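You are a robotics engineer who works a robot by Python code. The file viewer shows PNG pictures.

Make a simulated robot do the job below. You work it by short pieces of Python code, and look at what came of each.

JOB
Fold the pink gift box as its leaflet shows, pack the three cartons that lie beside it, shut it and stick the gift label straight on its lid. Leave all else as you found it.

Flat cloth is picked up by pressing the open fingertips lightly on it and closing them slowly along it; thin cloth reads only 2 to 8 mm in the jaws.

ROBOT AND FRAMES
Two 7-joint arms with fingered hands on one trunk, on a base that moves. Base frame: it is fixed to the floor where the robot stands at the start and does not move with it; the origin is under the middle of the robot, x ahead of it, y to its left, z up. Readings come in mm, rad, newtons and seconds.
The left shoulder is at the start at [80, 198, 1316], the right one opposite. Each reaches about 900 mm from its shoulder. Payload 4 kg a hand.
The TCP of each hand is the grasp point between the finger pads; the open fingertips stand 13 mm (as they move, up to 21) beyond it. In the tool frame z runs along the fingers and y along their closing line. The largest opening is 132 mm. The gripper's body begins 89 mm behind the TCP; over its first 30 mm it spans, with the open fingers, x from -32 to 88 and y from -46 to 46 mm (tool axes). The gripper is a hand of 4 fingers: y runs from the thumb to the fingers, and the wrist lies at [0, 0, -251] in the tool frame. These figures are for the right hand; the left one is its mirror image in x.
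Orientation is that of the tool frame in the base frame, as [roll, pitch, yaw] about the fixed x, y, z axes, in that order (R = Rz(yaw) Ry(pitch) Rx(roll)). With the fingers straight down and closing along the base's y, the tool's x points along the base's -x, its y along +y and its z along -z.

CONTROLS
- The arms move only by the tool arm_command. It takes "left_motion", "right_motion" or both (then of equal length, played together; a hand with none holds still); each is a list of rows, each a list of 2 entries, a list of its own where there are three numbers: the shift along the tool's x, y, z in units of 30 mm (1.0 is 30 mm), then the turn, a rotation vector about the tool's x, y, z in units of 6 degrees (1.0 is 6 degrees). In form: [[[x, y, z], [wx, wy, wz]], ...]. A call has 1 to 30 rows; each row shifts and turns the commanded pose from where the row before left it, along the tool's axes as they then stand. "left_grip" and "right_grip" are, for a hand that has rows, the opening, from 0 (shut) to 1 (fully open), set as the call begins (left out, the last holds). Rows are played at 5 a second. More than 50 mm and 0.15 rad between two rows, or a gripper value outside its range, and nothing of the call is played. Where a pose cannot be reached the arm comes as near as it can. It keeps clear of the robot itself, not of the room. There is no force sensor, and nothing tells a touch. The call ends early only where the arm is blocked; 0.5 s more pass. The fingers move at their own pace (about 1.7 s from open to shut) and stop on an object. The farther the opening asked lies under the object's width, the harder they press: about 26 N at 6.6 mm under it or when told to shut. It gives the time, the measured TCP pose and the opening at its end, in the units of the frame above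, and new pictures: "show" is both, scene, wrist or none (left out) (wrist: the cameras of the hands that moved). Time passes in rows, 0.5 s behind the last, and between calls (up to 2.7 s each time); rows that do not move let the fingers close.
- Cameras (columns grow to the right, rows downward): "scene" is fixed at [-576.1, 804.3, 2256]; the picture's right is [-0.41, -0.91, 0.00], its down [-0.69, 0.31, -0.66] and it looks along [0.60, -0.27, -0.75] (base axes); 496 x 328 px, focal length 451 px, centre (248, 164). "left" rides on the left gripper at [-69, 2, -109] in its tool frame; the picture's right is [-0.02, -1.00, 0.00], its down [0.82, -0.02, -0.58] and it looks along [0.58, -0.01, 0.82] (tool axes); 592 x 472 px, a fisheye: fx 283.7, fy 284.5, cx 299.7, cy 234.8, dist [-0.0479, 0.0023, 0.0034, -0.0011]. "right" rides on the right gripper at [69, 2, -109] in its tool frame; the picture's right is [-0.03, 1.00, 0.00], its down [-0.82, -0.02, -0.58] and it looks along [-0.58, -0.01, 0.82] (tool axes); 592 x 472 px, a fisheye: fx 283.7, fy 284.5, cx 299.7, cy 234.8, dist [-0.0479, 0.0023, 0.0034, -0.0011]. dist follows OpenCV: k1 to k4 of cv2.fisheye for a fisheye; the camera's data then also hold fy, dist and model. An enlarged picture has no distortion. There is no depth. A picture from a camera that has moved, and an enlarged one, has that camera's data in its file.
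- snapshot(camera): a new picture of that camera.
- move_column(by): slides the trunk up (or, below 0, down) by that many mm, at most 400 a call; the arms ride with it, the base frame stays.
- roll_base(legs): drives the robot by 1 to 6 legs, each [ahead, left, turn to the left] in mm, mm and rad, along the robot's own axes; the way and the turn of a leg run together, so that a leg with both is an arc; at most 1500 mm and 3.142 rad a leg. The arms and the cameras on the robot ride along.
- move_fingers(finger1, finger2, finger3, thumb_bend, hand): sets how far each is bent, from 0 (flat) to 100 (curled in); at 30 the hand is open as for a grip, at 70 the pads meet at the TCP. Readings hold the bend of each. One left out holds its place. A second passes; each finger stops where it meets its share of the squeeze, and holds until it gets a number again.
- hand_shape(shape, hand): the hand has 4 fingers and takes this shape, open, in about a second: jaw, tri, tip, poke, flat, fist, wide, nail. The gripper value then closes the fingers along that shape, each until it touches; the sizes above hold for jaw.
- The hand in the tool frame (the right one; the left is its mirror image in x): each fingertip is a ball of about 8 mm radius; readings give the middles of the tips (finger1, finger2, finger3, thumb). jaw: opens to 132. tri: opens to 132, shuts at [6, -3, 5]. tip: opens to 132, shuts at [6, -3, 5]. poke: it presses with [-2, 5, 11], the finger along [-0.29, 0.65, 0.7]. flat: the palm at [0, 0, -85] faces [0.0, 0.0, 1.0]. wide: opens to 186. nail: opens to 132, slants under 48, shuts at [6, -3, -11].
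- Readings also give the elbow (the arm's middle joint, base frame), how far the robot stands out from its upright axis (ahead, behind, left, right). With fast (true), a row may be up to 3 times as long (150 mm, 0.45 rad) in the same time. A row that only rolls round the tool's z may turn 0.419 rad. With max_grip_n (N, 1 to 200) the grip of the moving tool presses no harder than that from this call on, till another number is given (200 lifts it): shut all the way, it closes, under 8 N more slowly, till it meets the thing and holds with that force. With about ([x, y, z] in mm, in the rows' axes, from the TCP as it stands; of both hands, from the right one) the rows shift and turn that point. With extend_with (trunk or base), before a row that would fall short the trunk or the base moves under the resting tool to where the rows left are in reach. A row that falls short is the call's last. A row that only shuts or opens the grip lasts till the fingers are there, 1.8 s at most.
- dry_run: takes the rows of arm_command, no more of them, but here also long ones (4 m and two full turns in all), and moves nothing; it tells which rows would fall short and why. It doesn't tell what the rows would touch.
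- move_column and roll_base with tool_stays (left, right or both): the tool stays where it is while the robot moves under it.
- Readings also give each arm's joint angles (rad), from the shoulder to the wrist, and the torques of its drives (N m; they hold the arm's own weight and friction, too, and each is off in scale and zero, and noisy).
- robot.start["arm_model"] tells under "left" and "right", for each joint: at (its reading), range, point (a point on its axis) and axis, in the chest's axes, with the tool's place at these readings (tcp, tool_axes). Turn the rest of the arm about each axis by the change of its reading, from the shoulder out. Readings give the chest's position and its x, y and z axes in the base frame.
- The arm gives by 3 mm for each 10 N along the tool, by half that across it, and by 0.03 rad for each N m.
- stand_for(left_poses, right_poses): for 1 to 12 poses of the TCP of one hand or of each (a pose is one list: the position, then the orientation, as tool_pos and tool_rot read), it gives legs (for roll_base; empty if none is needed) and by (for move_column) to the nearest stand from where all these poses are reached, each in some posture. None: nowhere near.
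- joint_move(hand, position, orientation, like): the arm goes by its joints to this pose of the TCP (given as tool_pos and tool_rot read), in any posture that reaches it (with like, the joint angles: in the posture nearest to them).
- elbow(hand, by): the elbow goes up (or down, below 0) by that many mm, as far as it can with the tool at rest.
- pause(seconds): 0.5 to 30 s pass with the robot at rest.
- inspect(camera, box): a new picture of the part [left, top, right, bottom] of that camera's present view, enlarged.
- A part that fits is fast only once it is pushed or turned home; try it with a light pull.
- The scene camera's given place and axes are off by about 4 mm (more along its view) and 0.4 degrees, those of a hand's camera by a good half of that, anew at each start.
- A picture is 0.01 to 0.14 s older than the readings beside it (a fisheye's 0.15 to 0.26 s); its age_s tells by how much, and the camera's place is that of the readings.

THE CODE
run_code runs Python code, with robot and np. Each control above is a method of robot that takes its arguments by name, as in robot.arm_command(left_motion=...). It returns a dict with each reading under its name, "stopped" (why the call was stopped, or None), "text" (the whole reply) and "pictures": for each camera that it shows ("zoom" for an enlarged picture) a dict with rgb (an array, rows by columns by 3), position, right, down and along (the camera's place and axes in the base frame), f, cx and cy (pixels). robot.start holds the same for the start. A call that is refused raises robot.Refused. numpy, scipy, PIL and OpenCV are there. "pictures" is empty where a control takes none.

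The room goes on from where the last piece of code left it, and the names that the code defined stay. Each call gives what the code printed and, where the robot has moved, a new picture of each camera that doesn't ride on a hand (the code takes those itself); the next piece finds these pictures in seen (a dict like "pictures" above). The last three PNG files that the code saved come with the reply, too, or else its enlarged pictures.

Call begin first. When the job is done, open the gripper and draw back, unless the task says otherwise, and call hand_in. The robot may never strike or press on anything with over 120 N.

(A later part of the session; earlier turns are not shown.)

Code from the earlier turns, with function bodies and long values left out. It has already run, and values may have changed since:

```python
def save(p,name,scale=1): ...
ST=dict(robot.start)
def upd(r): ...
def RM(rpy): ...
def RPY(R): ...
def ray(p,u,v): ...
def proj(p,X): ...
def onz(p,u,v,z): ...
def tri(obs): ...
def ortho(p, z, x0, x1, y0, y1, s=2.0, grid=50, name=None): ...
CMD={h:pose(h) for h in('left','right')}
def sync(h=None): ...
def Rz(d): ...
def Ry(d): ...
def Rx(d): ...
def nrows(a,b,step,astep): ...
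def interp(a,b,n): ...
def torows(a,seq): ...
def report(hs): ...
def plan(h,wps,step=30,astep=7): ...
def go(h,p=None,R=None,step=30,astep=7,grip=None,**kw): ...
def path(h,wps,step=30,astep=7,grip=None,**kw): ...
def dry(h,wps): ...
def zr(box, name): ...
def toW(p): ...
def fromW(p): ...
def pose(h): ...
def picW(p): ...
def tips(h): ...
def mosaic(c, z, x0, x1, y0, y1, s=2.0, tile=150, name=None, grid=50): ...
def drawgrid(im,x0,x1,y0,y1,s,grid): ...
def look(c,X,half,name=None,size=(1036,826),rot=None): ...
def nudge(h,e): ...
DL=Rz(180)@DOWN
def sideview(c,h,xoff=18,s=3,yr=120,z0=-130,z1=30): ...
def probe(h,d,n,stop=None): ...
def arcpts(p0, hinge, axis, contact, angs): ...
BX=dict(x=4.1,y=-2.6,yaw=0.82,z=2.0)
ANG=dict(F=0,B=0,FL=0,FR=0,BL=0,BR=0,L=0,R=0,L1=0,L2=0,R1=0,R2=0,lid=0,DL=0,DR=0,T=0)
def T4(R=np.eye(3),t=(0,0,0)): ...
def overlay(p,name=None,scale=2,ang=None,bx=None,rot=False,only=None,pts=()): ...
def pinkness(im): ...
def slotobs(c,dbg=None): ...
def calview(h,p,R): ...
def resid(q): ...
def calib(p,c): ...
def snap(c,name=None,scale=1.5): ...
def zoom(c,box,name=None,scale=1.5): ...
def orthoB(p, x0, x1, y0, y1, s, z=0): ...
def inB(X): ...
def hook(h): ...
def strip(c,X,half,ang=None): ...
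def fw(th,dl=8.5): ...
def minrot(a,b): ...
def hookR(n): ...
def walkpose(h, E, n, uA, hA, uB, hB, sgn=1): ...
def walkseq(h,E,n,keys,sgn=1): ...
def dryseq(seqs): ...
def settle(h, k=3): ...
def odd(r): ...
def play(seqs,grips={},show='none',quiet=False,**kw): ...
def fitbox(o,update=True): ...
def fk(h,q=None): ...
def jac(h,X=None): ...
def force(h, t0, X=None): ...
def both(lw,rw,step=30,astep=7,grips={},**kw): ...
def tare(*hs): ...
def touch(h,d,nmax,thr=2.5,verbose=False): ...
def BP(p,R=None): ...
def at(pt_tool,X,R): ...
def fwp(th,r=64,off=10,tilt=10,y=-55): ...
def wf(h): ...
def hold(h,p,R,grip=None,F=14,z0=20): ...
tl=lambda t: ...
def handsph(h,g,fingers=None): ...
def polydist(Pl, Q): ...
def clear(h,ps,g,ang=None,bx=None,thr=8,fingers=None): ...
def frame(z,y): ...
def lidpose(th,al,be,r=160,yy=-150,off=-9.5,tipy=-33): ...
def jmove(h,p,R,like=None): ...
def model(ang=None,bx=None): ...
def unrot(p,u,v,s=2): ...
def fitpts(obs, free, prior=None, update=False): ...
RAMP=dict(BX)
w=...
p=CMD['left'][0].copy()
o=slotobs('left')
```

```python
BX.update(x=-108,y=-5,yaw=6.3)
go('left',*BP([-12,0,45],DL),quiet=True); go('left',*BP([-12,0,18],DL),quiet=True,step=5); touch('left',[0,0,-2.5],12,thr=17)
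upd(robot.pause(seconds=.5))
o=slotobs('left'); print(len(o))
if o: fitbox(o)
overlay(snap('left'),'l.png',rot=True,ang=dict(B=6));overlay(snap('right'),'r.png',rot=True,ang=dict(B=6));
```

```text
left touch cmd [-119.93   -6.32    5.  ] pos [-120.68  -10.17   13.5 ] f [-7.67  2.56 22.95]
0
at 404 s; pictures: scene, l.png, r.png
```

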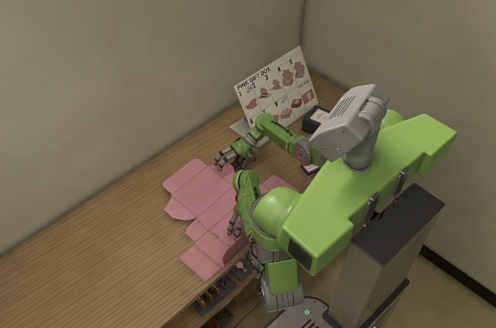

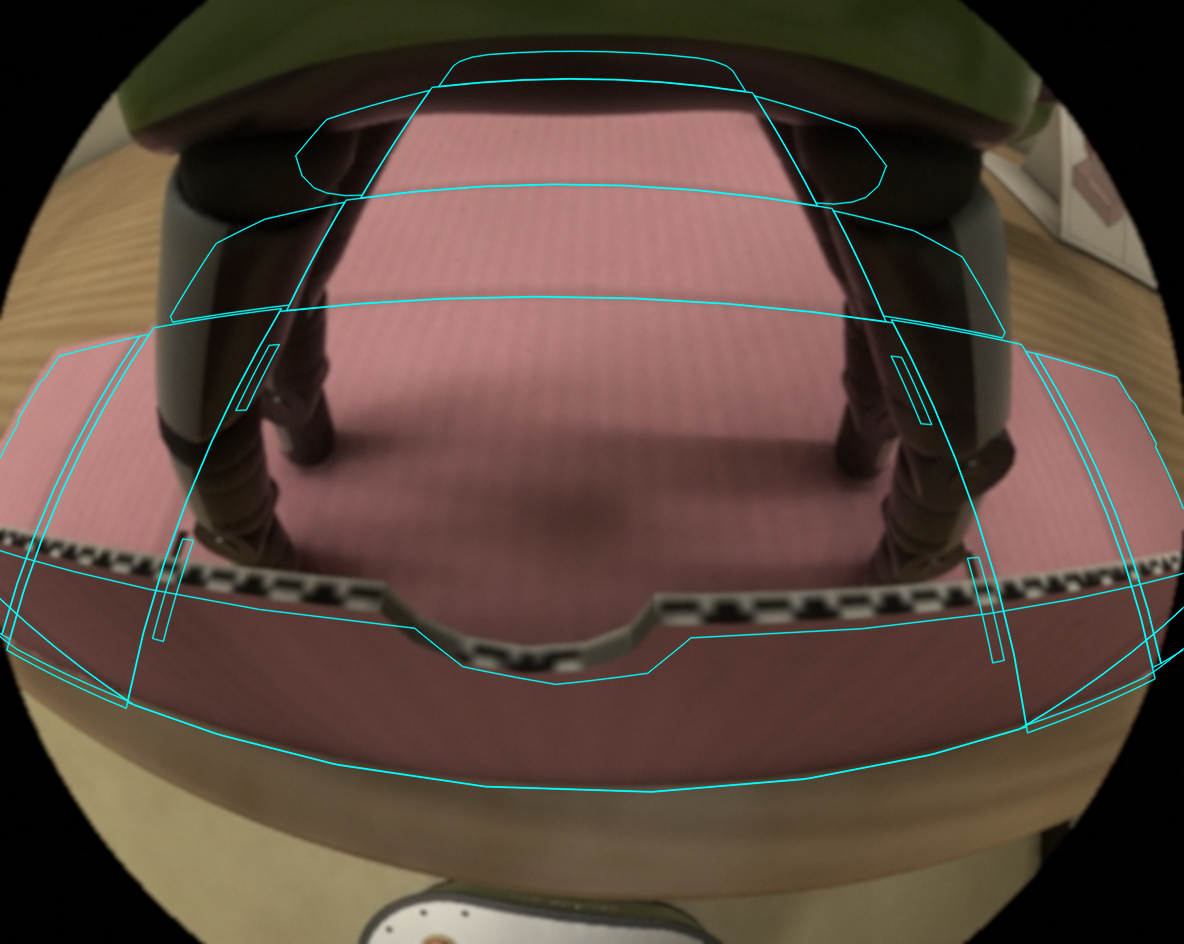

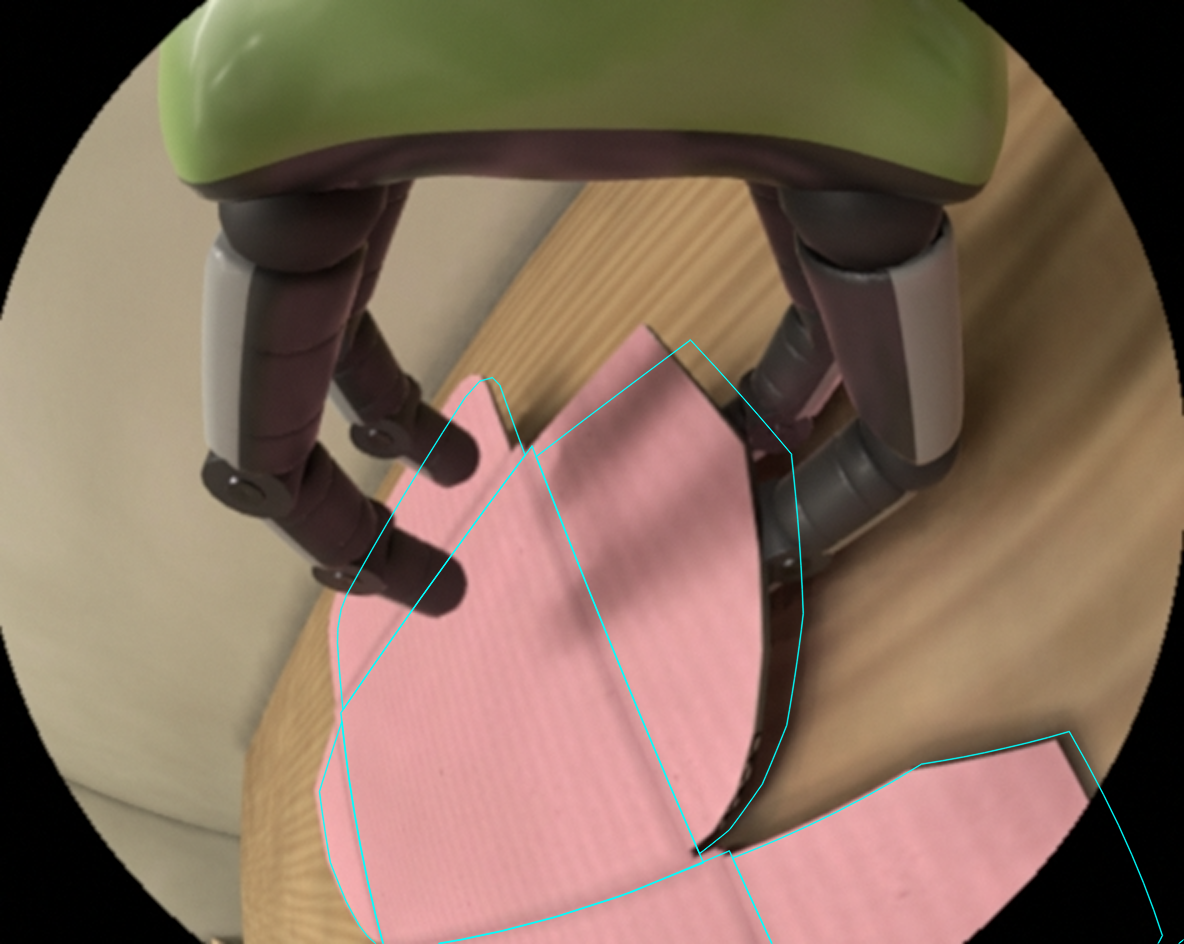

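```python
BX.update(x=-107.5,y=-4,yaw=6.3)
def lp(th):
    al=np.interp(th,[6,22,90],[38,17,14]); be=np.interp(th,[6,40,90],[.25,.1,-.15]); yy=np.interp(th,[6,14,26],[-146,-143,-128])
    return lidpose(th,al,be,r=np.interp(th,[6,26],[152,150]),yy=yy)
for th in(8,12,16,20,26,40,60,88): print(th,clear('right',lp(th),0.4,dict(B=th)),clear('left',CMD['left'],1,dict(B=th),thr=25).keys())
ths=list(range(8,28,2))+list(range(28,89,3))
print(dryseq({'right':[lp(t) for t in ths]}))
play({'right':[lp(t) for t in ths if t<=34]})
overlay(snap('right'),'r.png',rot=True,ang=dict(B=34)); snap('scene'); look('scene',inB([80,0,40]),110,'s.png');
```

```text
8 {'DR': (-1.3, 'th.mid'), 'table': (1.3, 'th.mid')} dict_keys(['floor', 'F', 'table'])
12 {'DR': (0.6, 'th.mid')} dict_keys(['floor', 'F', 'table'])
16 {'DR': (0.9, 'f3.tip')} dict_keys(['floor', 'F', 'table'])
20 {'DR': (1.0, 'th.tip')} dict_keys(['floor', 'F', 'table'])
26 {'DR': (1.0, 'f3.tip')} dict_keys(['floor', 'F', 'table'])
40 {'DR': (1.0, 'f3.tip')} dict_keys(['floor', 'F', 'table'])
60 {'DR': (1.0, 'f3.tip')} dict_keys(['floor', 'F', 'table'])
88 {'DR': (1.0, 'f3.tip')} dict_keys(['floor', 'F', 'table'])
right hand would fall short: row 5, 6, 7, 8, 9, 10, 11 (row 5: the arm is stretched; short by 4.0 mm and 0.052 rad; another posture of the arm reaches the last pose; with extend_with the robot looks for a place from which the rows are in reach)
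Traceback (most recent call last):
  File "code58", line 9, in <module>
    play({'right':[lp(t) for t in ths if t<=34]})
    ~~~~^^^^^^^^^^^^^^^^^^^^^^^^^^^^^^^^^^^^^^^^^
  File "code34", line 12, in play
    r=upd(robot.arm_command(**a,**kw))
          ~~~~~~~~~~~~~~~~~^^^^^^^^^^
Refused: row 1 steps farther than a row can; nothing moved
at 404 s; pictures: scene
```

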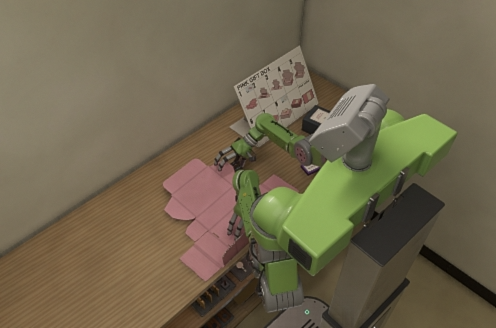

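```python
def dens(h,seq,step=12,astep=5):
    out=[];a=CMD[h]
    for b in seq: out+=interp(a,b,nrows(a,b,step,astep)); a=b
    return out
print(ST['trunk travel left (down, up)'],ST['chest position'])
r=upd(robot.move_column(by=-90,tool_stays='both')); print(odd(r),r['stopped']); report(['left','right']); print(ST['chest position'],ST['left_joint angles'],ST['left_joint torques'])
def lp(th):
    al=np.interp(th,[6,26,90],[38,18,14]); be=np.interp(th,[6,25,50,90],[.25,.35,.1,-.2]); yy=np.interp(th,[6,14,26],[-146,-143,-128])
    return lidpose(th,al,be,r=np.interp(th,[6,26],[152,150]),yy=yy)
print(dryseq({'right':[lp(t) for t in ths]}))
```

```text
[-726.0, 114.0] [-87.2, 281.9, 1314.8]
 None
left pos [-119.81   -9.4    14.  ] err [ 0.11 -3.08  9.  ] aerr [ 0.08 -0.4  -0.28] w 131.0 t 406.3
right pos [ 135.12 -111.63   38.9 ] err [ 0.46 -0.22 -1.52] aerr [ 0.09  0.1  -0.32] w 53.0 t 406.3
[-87.5, 282.0, 1233.6] [-0.529, -0.447, 1.374, 0.942, 0.885, -2.37, -0.047] [-0.92, 0.46, 5.21, 2.72, -0.03, 0.68, -0.07]
every row is in reach
at 406 s; pictures: scene
```

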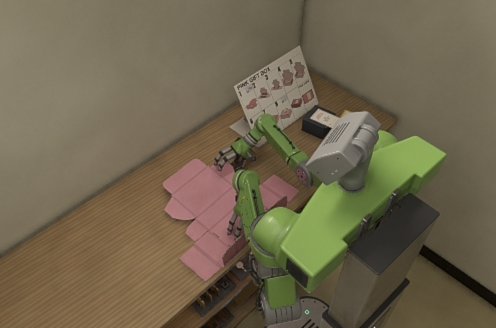

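```python
play({'right':dens('right',[lp(t) for t in ths if t<=34],step=8)})
overlay(snap('right'),'r.png',rot=True,ang=dict(B=34)); snap('scene'); look('scene',inB([80,0,40]),110,'s.png');
```

```text
right pos [  90.65 -106.79  104.6 ] err [-0.81 -0.65 -1.49] aerr [-0.06 -0.17 -0.39] w 52.2 t 410.0
at 410 s; pictures: scene, r.png, s.png
```

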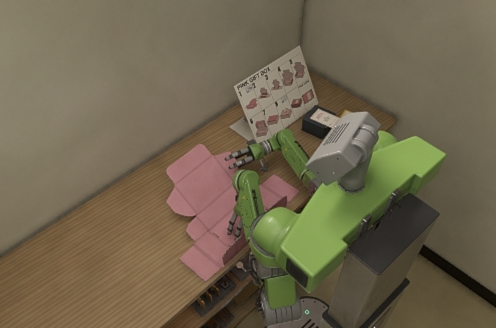

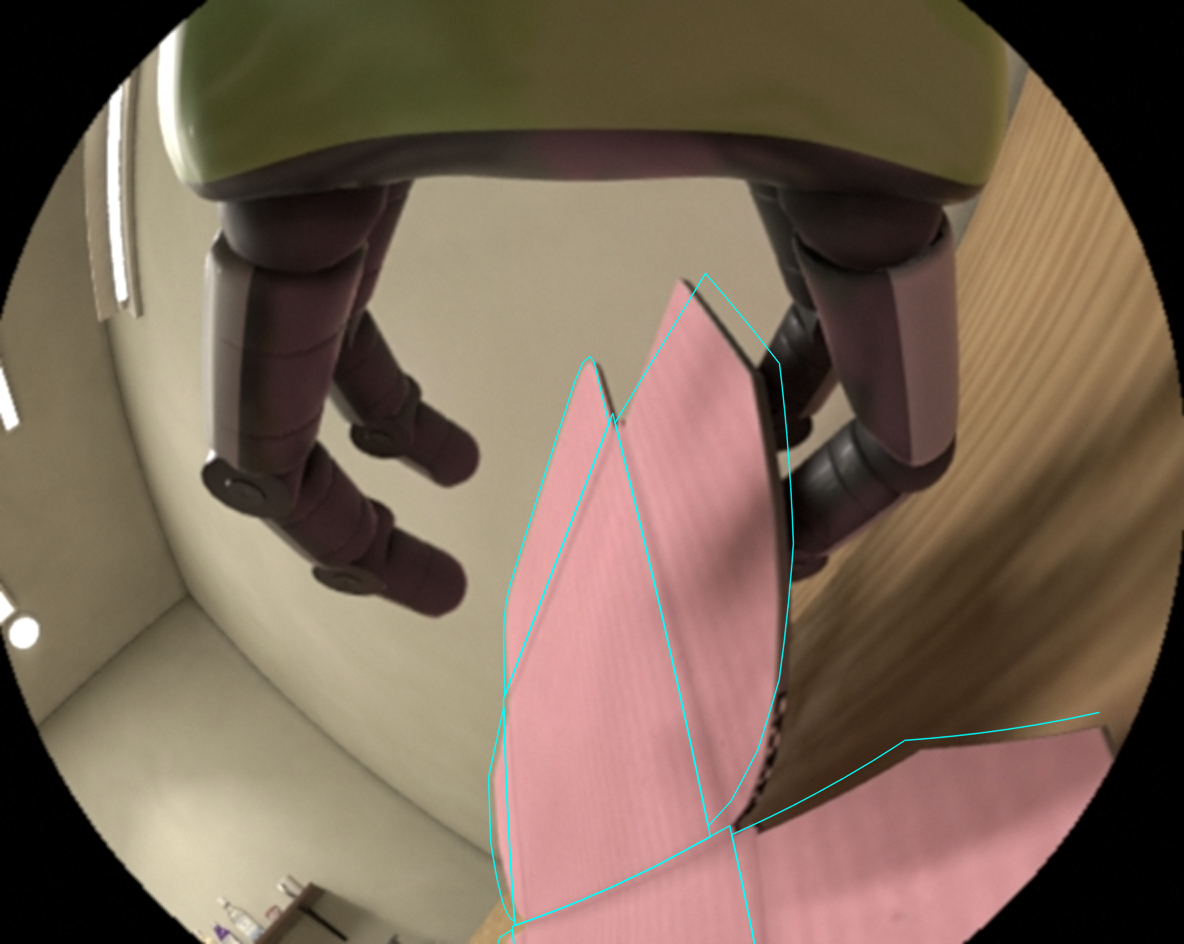

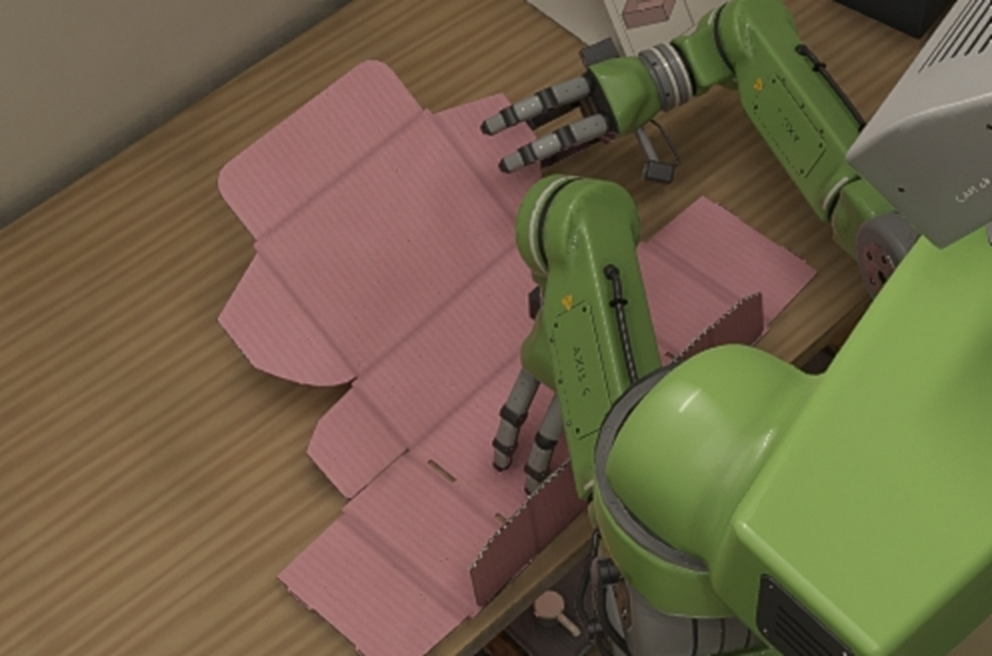

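```python
play({'right':dens('right',[lp(t) for t in ths if t>34],step=10)})
overlay(snap('right'),'r.png',rot=True,ang=dict(B=88)); snap('scene'); look('scene',inB([40,0,100]),120,'s.png');
```

```text
right pos [ -36.69 -121.49  152.8 ] err [1.64 0.63 0.64] aerr [-0.04  0.26 -0.18] w 53.2 t 414.1
at 414 s; pictures: scene, r.png, s.png
```

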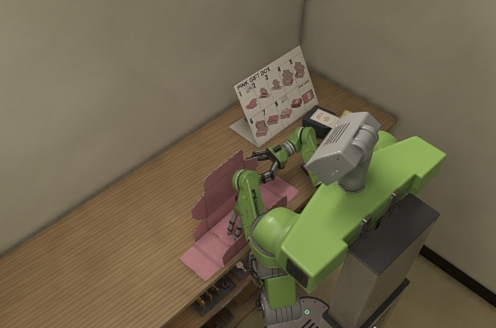

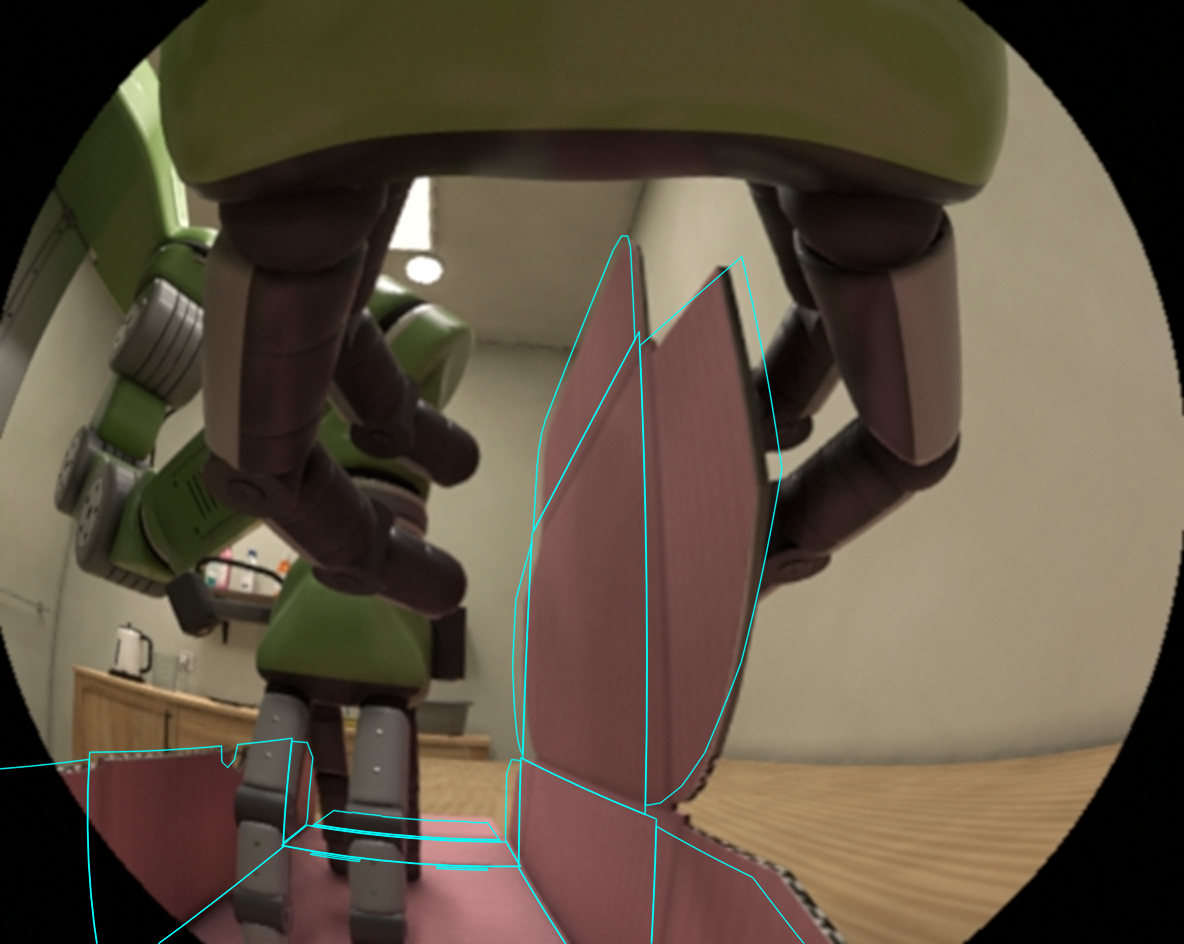

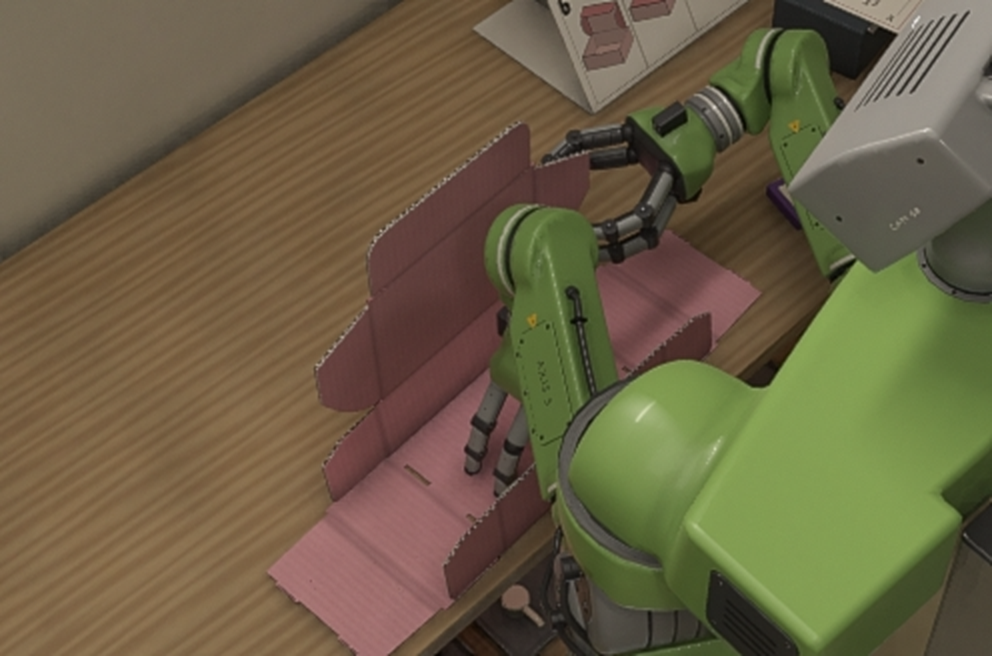

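```python
_hs=handsph
def handsph(h,g,fingers=None):
    S,N=_hs(h,g,fingers); m=1 if h=='right' else -1
    return np.vstack([S,[[-38*m,0,-115,13],[-38*m,0,-135,13]]]),np.r_[N,['box','box']]
play({'right':dens('right',[lp(t) for t in range(85,33,-3)],step=12)},quiet=True)
overlay(snap('right'),'r.png',rot=True,ang=dict(B=42))
def tipy(g): return np.interp(g,[0,1],[8,74])
for g,th,al,be,r in((0.4,110,10,-.2,160),(0.2,125,5,-.2,165),(0.15,135,0,-.25,170),(0.15,143,0,-.25,170),(0.1,143,-5,-.3,175)):
    ps=lidpose(th,al,be,r=r,yy=-128,tipy=-tipy(g)); print(th,ps[0],clear('right',ps,g,dict(B=th),thr=15))
ph=BP([0,238,14],Rz(-90)@DL)
for th in(90,110,125,143): print(clear('left',ph,0.75,dict(B=th),thr=30))
print(dry('left',[(CMD['left'][0]+[0,0,110],None),BP([0,238,110],Rz(-90)@DL),ph]))
```

```text
110 [ -97.62 -130.77  143.54] {'lid': (12.0, 'f3.tip'), 'DR': (-0.4, 'f3.tip')}
125 [-123.5  -137.67  130.76] {'FR': (14.0, 'f1.mid'), 'lid': (12.2, 'f3.tip'), 'DR': (-0.2, 'f3.tip')}
135 [-145.31 -141.83  117.13] {'FR': (0.5, 'f1.mid'), 'lid': (11.3, 'f3.tip'), 'DR': (-0.6, 'f3.tip')}
143 [-160.01 -143.45   98.33] {'F': (10.7, 'f1.tip'), 'FR': (-8.4, 'f1.tip'), 'lid': (11.3, 'f3.tip'), 'DR': (-0.6, 'f3.tip')}
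143 [-162.06 -144.78  104.69] {'F': (14.4, 'f1.tip'), 'FR': (-3.2, 'f1.tip'), 'lid': (10.4, 'f3.tip'), 'DR': (-1.0, 'f3.tip')}
{'FL': (27.9, 'f2.mid'), 'BL': (29.3, 'f3.mid'), 'L': (20.8, 'f2.tip'), 'L1': (14.0, 'f2.tip'), 'L2': (-0.3, 'f1.tip'), 'table': (2.7, 'f1.tip')}
{'FL': (27.9, 'f2.mid'), 'BL': (27.3, 'f3.mid'), 'L': (20.8, 'f2.tip'), 'L1': (14.0, 'f2.tip'), 'L2': (-0.3, 'f1.tip'), 'DL': (20.6, 'box'), 'table': (2.7, 'f1.tip')}
{'FL': (27.9, 'f2.mid'), 'BL': (28.0, 'f3.tip'), 'L': (20.8, 'f2.tip'), 'L1': (14.0, 'f2.tip'), 'L2': (-0.3, 'f1.tip'), 'DL': (17.8, 'box'), 'table': (2.7, 'f1.tip')}
{'FL': (27.9, 'f2.mid'), 'BL': (28.0, 'f3.tip'), 'L': (20.8, 'f2.tip'), 'L1': (14.0, 'f2.tip'), 'L2': (-0.3, 'f1.tip'), 'table': (2.7, 'f1.tip')}
left hand would fall short: row 2, 3, 4, 5 (row 2: joint 3, 6 at its end (1 is at the shoulder); short by 20.0 mm and 0.14 rad; another posture of the arm reaches the last pose; with extend_with the robot looks for a place from which the rows are in reach)
left fingertips at the last pose, as now bent (base frame): [[149.0, 620.0, 808.0], [163.0, 586.0, 808.0], [299.0, 645.0, 809.0], [285.0, 678.0, 808.0]]
at 418 s; pictures: scene, r.png
```

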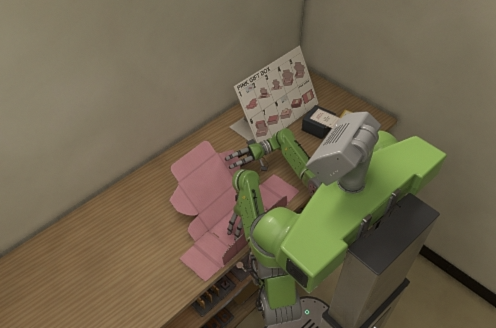

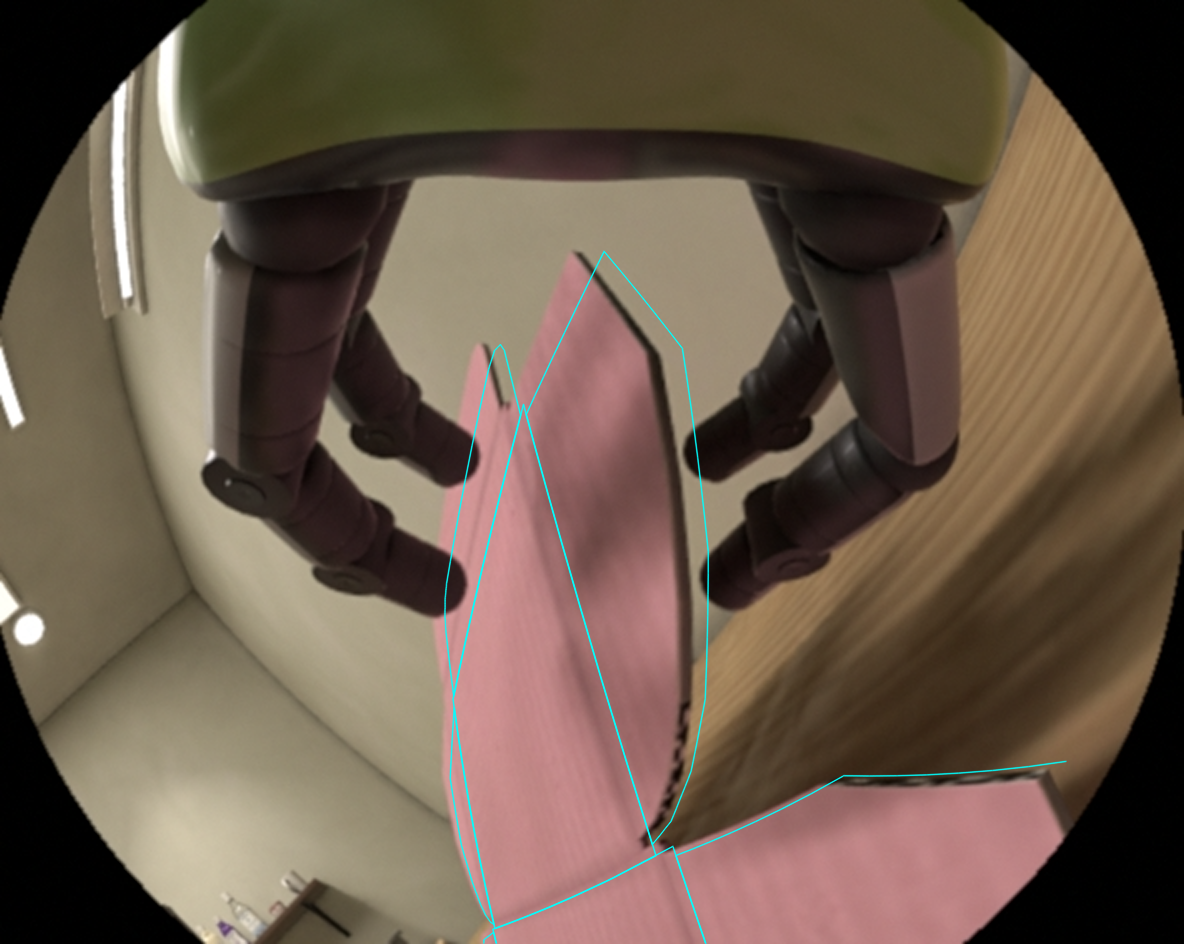

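```python
ANG['B']=43
go('left',CMD['left'][0]+[0,0,25],step=8,quiet=True)
w=[BP([0,238,40],DL),BP([0,238,40],Rz(-90)@DL)]
print(dry('left',w)); print([clear('left',p,0.75,thr=10) for p in plan('left',w,step=50,astep=20)])
path('left',w,grip=0.75,quiet=True)
go('left',*BP([0,238,18],Rz(-90)@DL),quiet=True,step=7); touch('left',[0,0,-3],12,thr=26)
def lp2(th,g=0.12):
    al=np.interp(th,[40,90,135],[12,5,-3]); be=np.interp(th,[40,90,135],[.1,-.15,-.3])
    return lidpose(th,al,be,r=np.interp(th,[40,100,130],[160,165,175]),yy=-128,tipy=-tipy(g))
ths=list(range(43,139,3))
print(dryseq({'right':[lp2(t) for t in ths]}))
for th in(43,120,130,138): print(th,clear('right',lp2(th),0.12,dict(B=th),thr=15))
overlay(snap('left'),'l.png',rot=True);
```

```text
every row is in reach
left fingertips at the last pose, as now bent (base frame): [[149.0, 620.0, 834.0], [163.0, 587.0, 834.0], [299.0, 645.0, 835.0], [284.0, 678.0, 835.0]]
[{}, {}, {}, {}, {}, {}, {}, {}, {}, {}]
left touch cmd [-133.62  232.56    5.  ] pos [-131.05  232.28   16.  ] f [-8.96 -0.27 30.95]
every row is in reach
43 {'lid': (13.6, 'th.tip'), 'DR': (-0.8, 'f3.tip')}
120 {'lid': (11.2, 'f3.tip'), 'DR': (-0.8, 'th.tip')}
130 {'lid': (10.7, 'f3.tip'), 'DR': (-0.8, 'f3.tip')}
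138 {'FR': (2.2, 'f1.mid'), 'lid': (10.5, 'f3.tip'), 'DR': (-0.8, 'th.tip')}
at 429 s; pictures: scene, l.png
```

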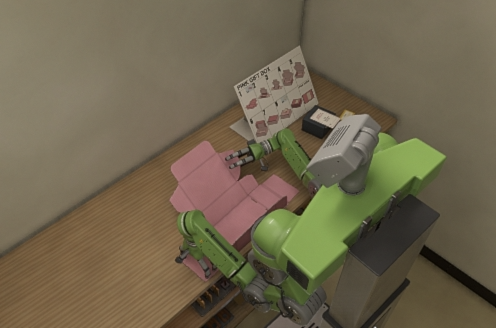

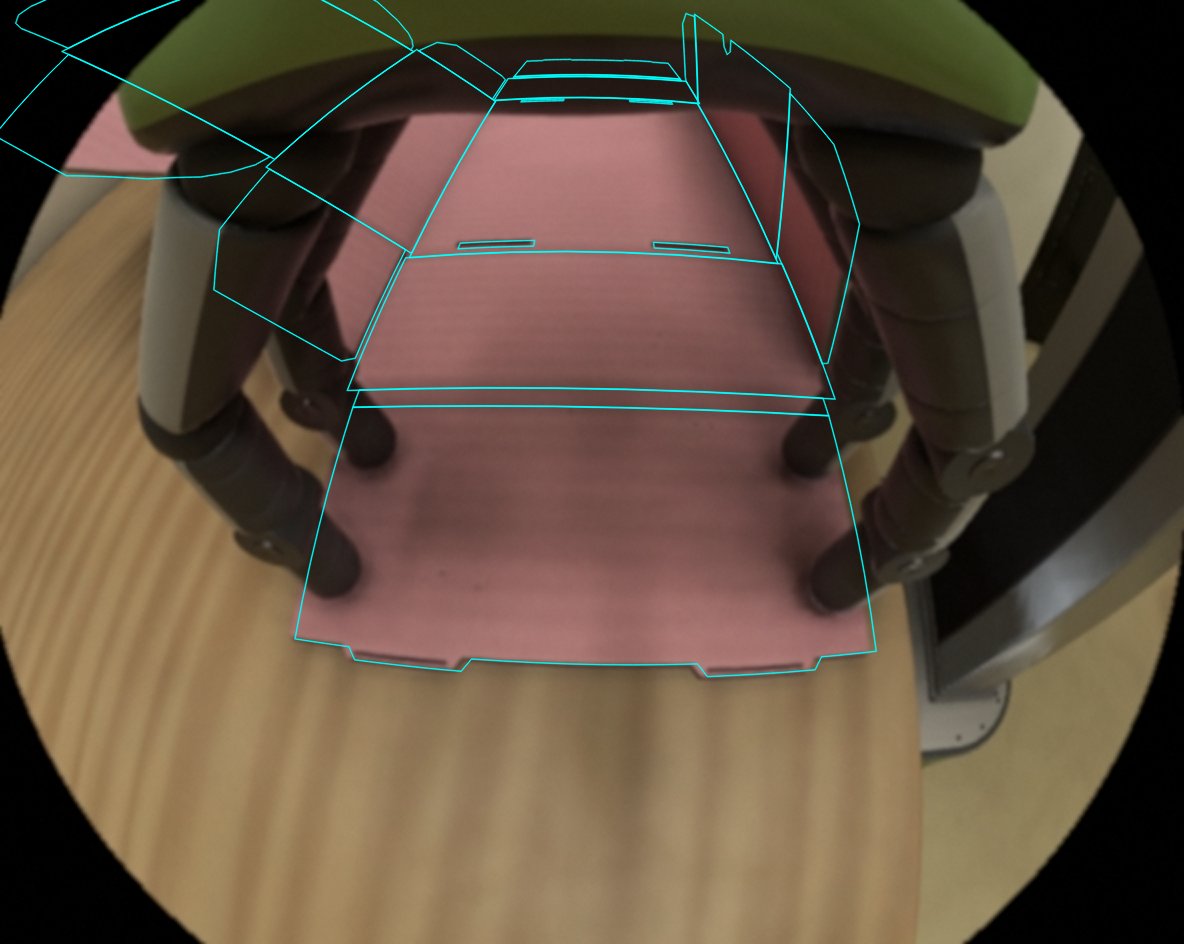

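```python
go('right',*lp2(41),step=8,astep=4,quiet=True); go('right',grip=0.12,quiet=True); upd(robot.pause(seconds=.6))
play({'right':dens('right',[lp2(t) for t in range(43,113,3)],step=10)})
overlay(snap('left'),'l.png',rot=True,ang=dict(B=110)); overlay(snap('right'),'r.png',rot=True,ang=dict(B=110)); snap('scene'); look('scene',inB([0,0,100]),120,'s.png');
```

```text
right pos [ -87.99 -135.88  157.9 ] err [ 0.42 -0.59  0.69] aerr [ 0.03  0.23 -0.37] w 17.2 t 438.1
at 438 s; pictures: scene, l.png, r.png, s.png
```

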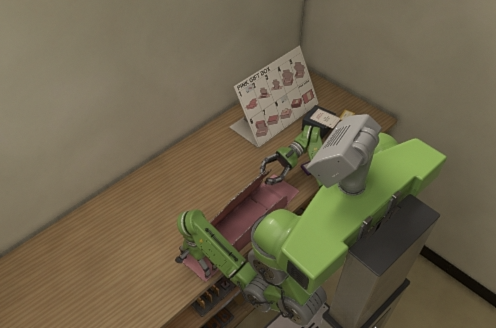

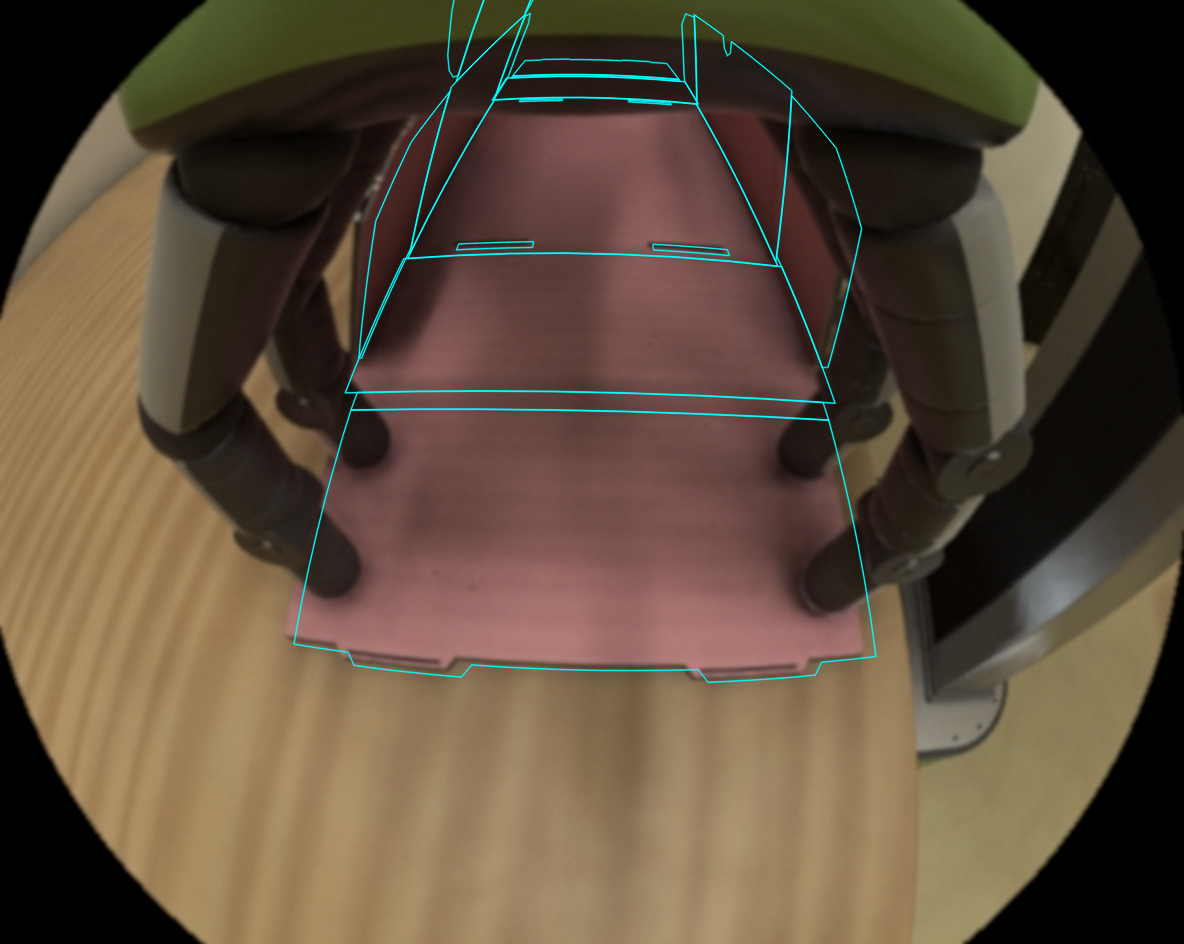

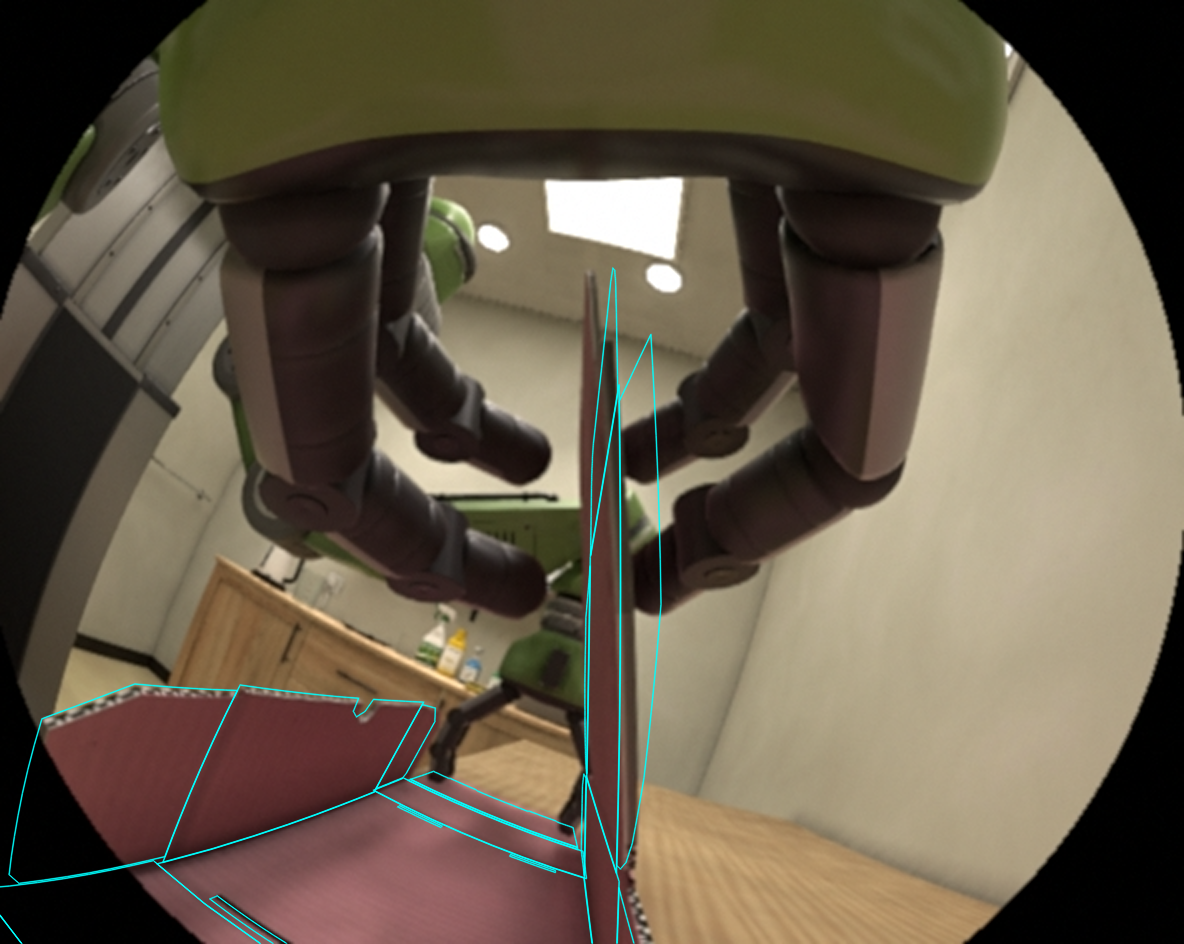

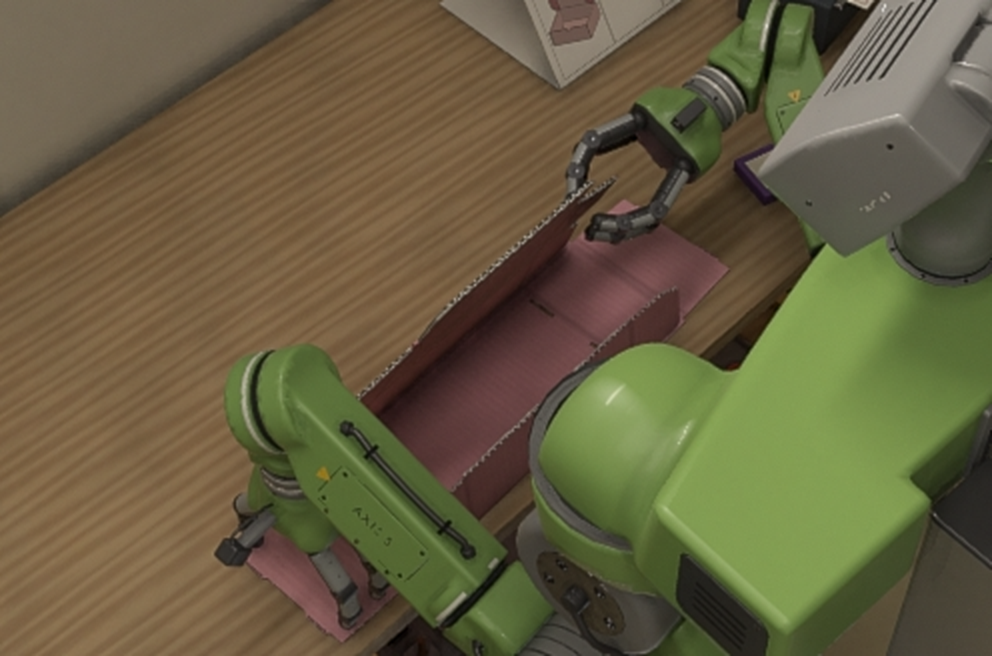

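```python
play({'right':dens('right',[lp2(t) for t in range(115,137,3)],step=10)})
upd(robot.pause(seconds=2))
overlay(snap('right'),'a.png',rot=True,ang=dict(B=132))
play({'right':dens('right',[lp2(t) for t in range(133,96,-3)],step=10)},quiet=True)
go('right',grip=0.6,quiet=True); upd(robot.pause(seconds=1))
go('right',*lidpose(93,5,-.15,r=165,yy=-128,off=0,tipy=0),step=8,quiet=True)
go('right',*lidpose(93,5,-.15,r=165,yy=-215,off=0,tipy=0),step=15,quiet=True); upd(robot.pause(seconds=.5))
overlay(snap('right'),'r.png',rot=True,ang=dict(B=90)); snap('scene'); look('scene',inB([0,0,100]),120,'s.png');
```

```text
right pos [-149.04 -141.9   121.  ] err [0.52 1.1  0.7 ] aerr [ 0.31  0.15 -0.3 ] w 16.0 t 441.4
at 452 s; pictures: scene, a.png, r.png, s.png
```

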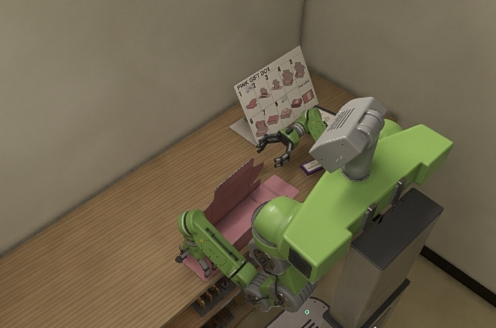

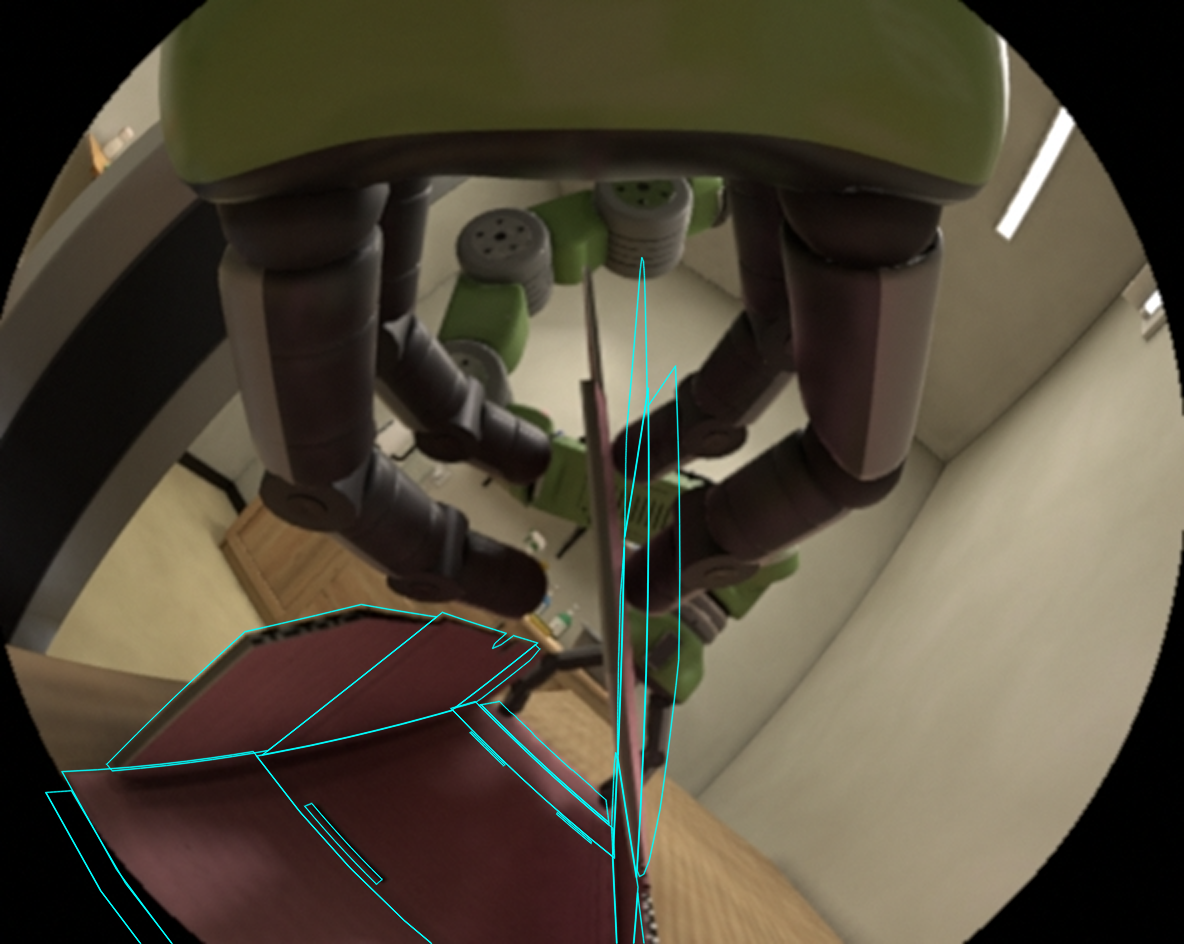

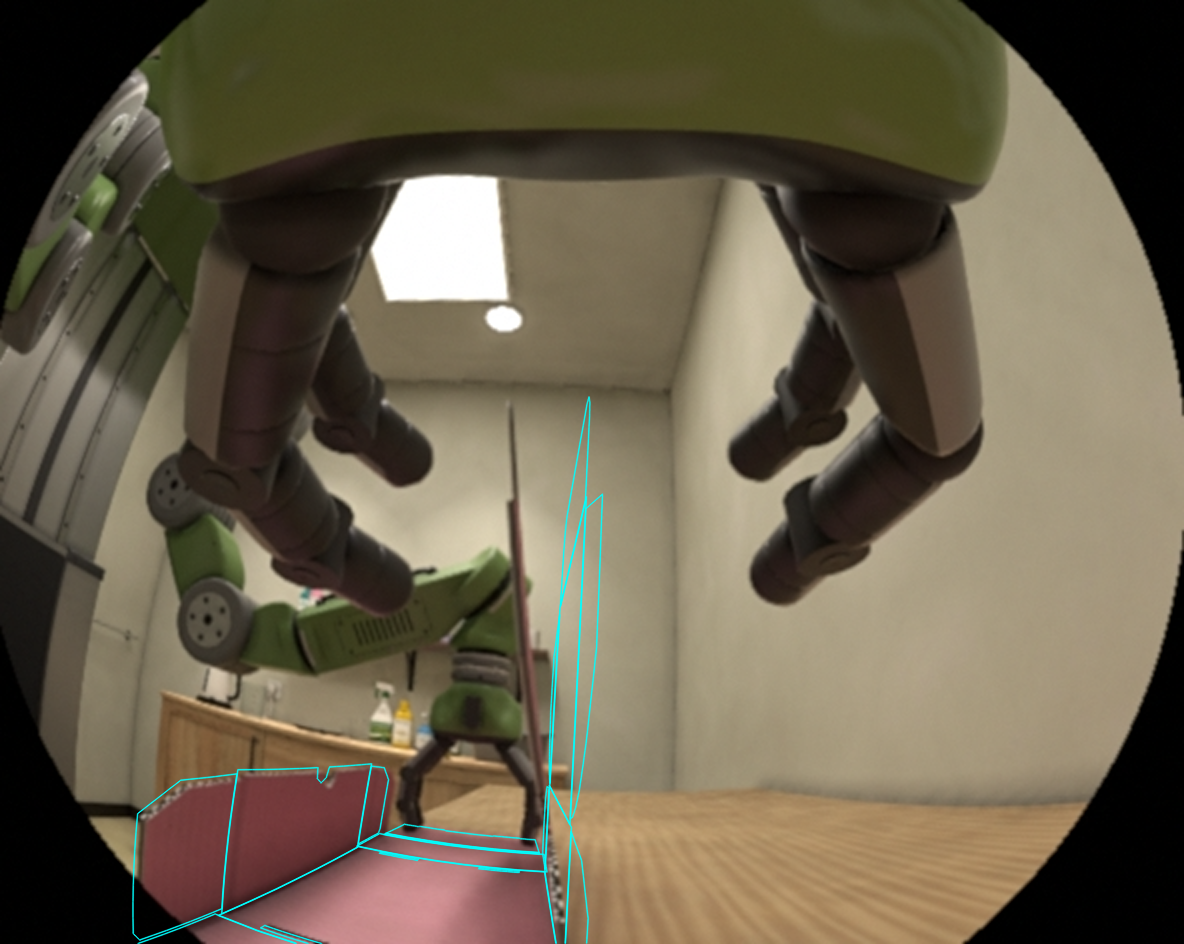

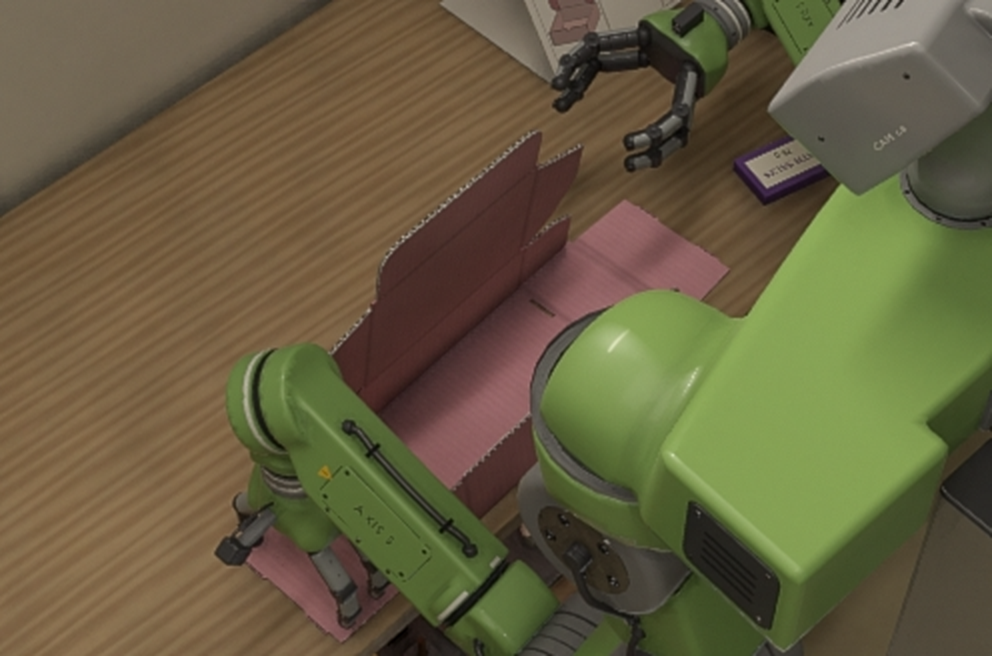

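```python
ANG.update(B=96,lid=2,DR=6)
go('right',*BP([0,-250,120],frame([0,1,-0.7],[-1,0,0])),quiet=True)
upd(robot.hand_shape(shape='wide',hand='right')); upd(robot.pause(seconds=1.5)); print(ST['right_width'],ST['right_fingertips'])
fitbox(slotobs('right'))
overlay(snap('right'),'r.png',rot=True)
WT={}
for g in(0.9,0.8,0.7,0.6,0.5,0.4,0.3,0.2,0.1,0.2,0.3,1.0):
    go('right',grip=g,quiet=True); upd(robot.pause(seconds=.5)); t=np.array(ST['right_fingertips']); WT[g]=(np.abs(t[:,1]).mean(),t[:,2].mean()); print(g,ST['right_width'],np.round(WT[g],1))
print(ST['right_joint angles'],CMD['right'][1])
```

```text
185.4 [[17.6, 101.8, -11.6], [-18.4, 101.0, -12.0], [-17.6, -101.3, -12.5], [18.2, -100.9, -14.9]]
box [-104.41    1.28    6.67] n 2 res 0.32
0.9 168.0 [91.5 -6.5]
0.8 148.4 [82.3 -0.2]
0.7 129.3 [73.   5.6]
0.6 110.4 [63.9  4.8]
0.5 91.3 [54.4  4.9]
0.4 73.5 [44.9  4.9]
0.3 55.8 [36.1  5.4]
0.2 37.3 [26.2  5.1]
0.1 19.0 [17.1  4.8]
0.2 36.5 [26.2  5.1]
0.3 55.5 [36.1  4.8]
1.0 184.7 [101.3 -12.4]
[0.555, -0.04, 1.449, 0.112, 2.133, -2.878, -2.292] [[ 0.06 -0.99 -0.09]
 [-0.57 -0.11  0.81]
 [-0.82 -0.   -0.57]]
at 478 s; pictures: scene, r.png
```

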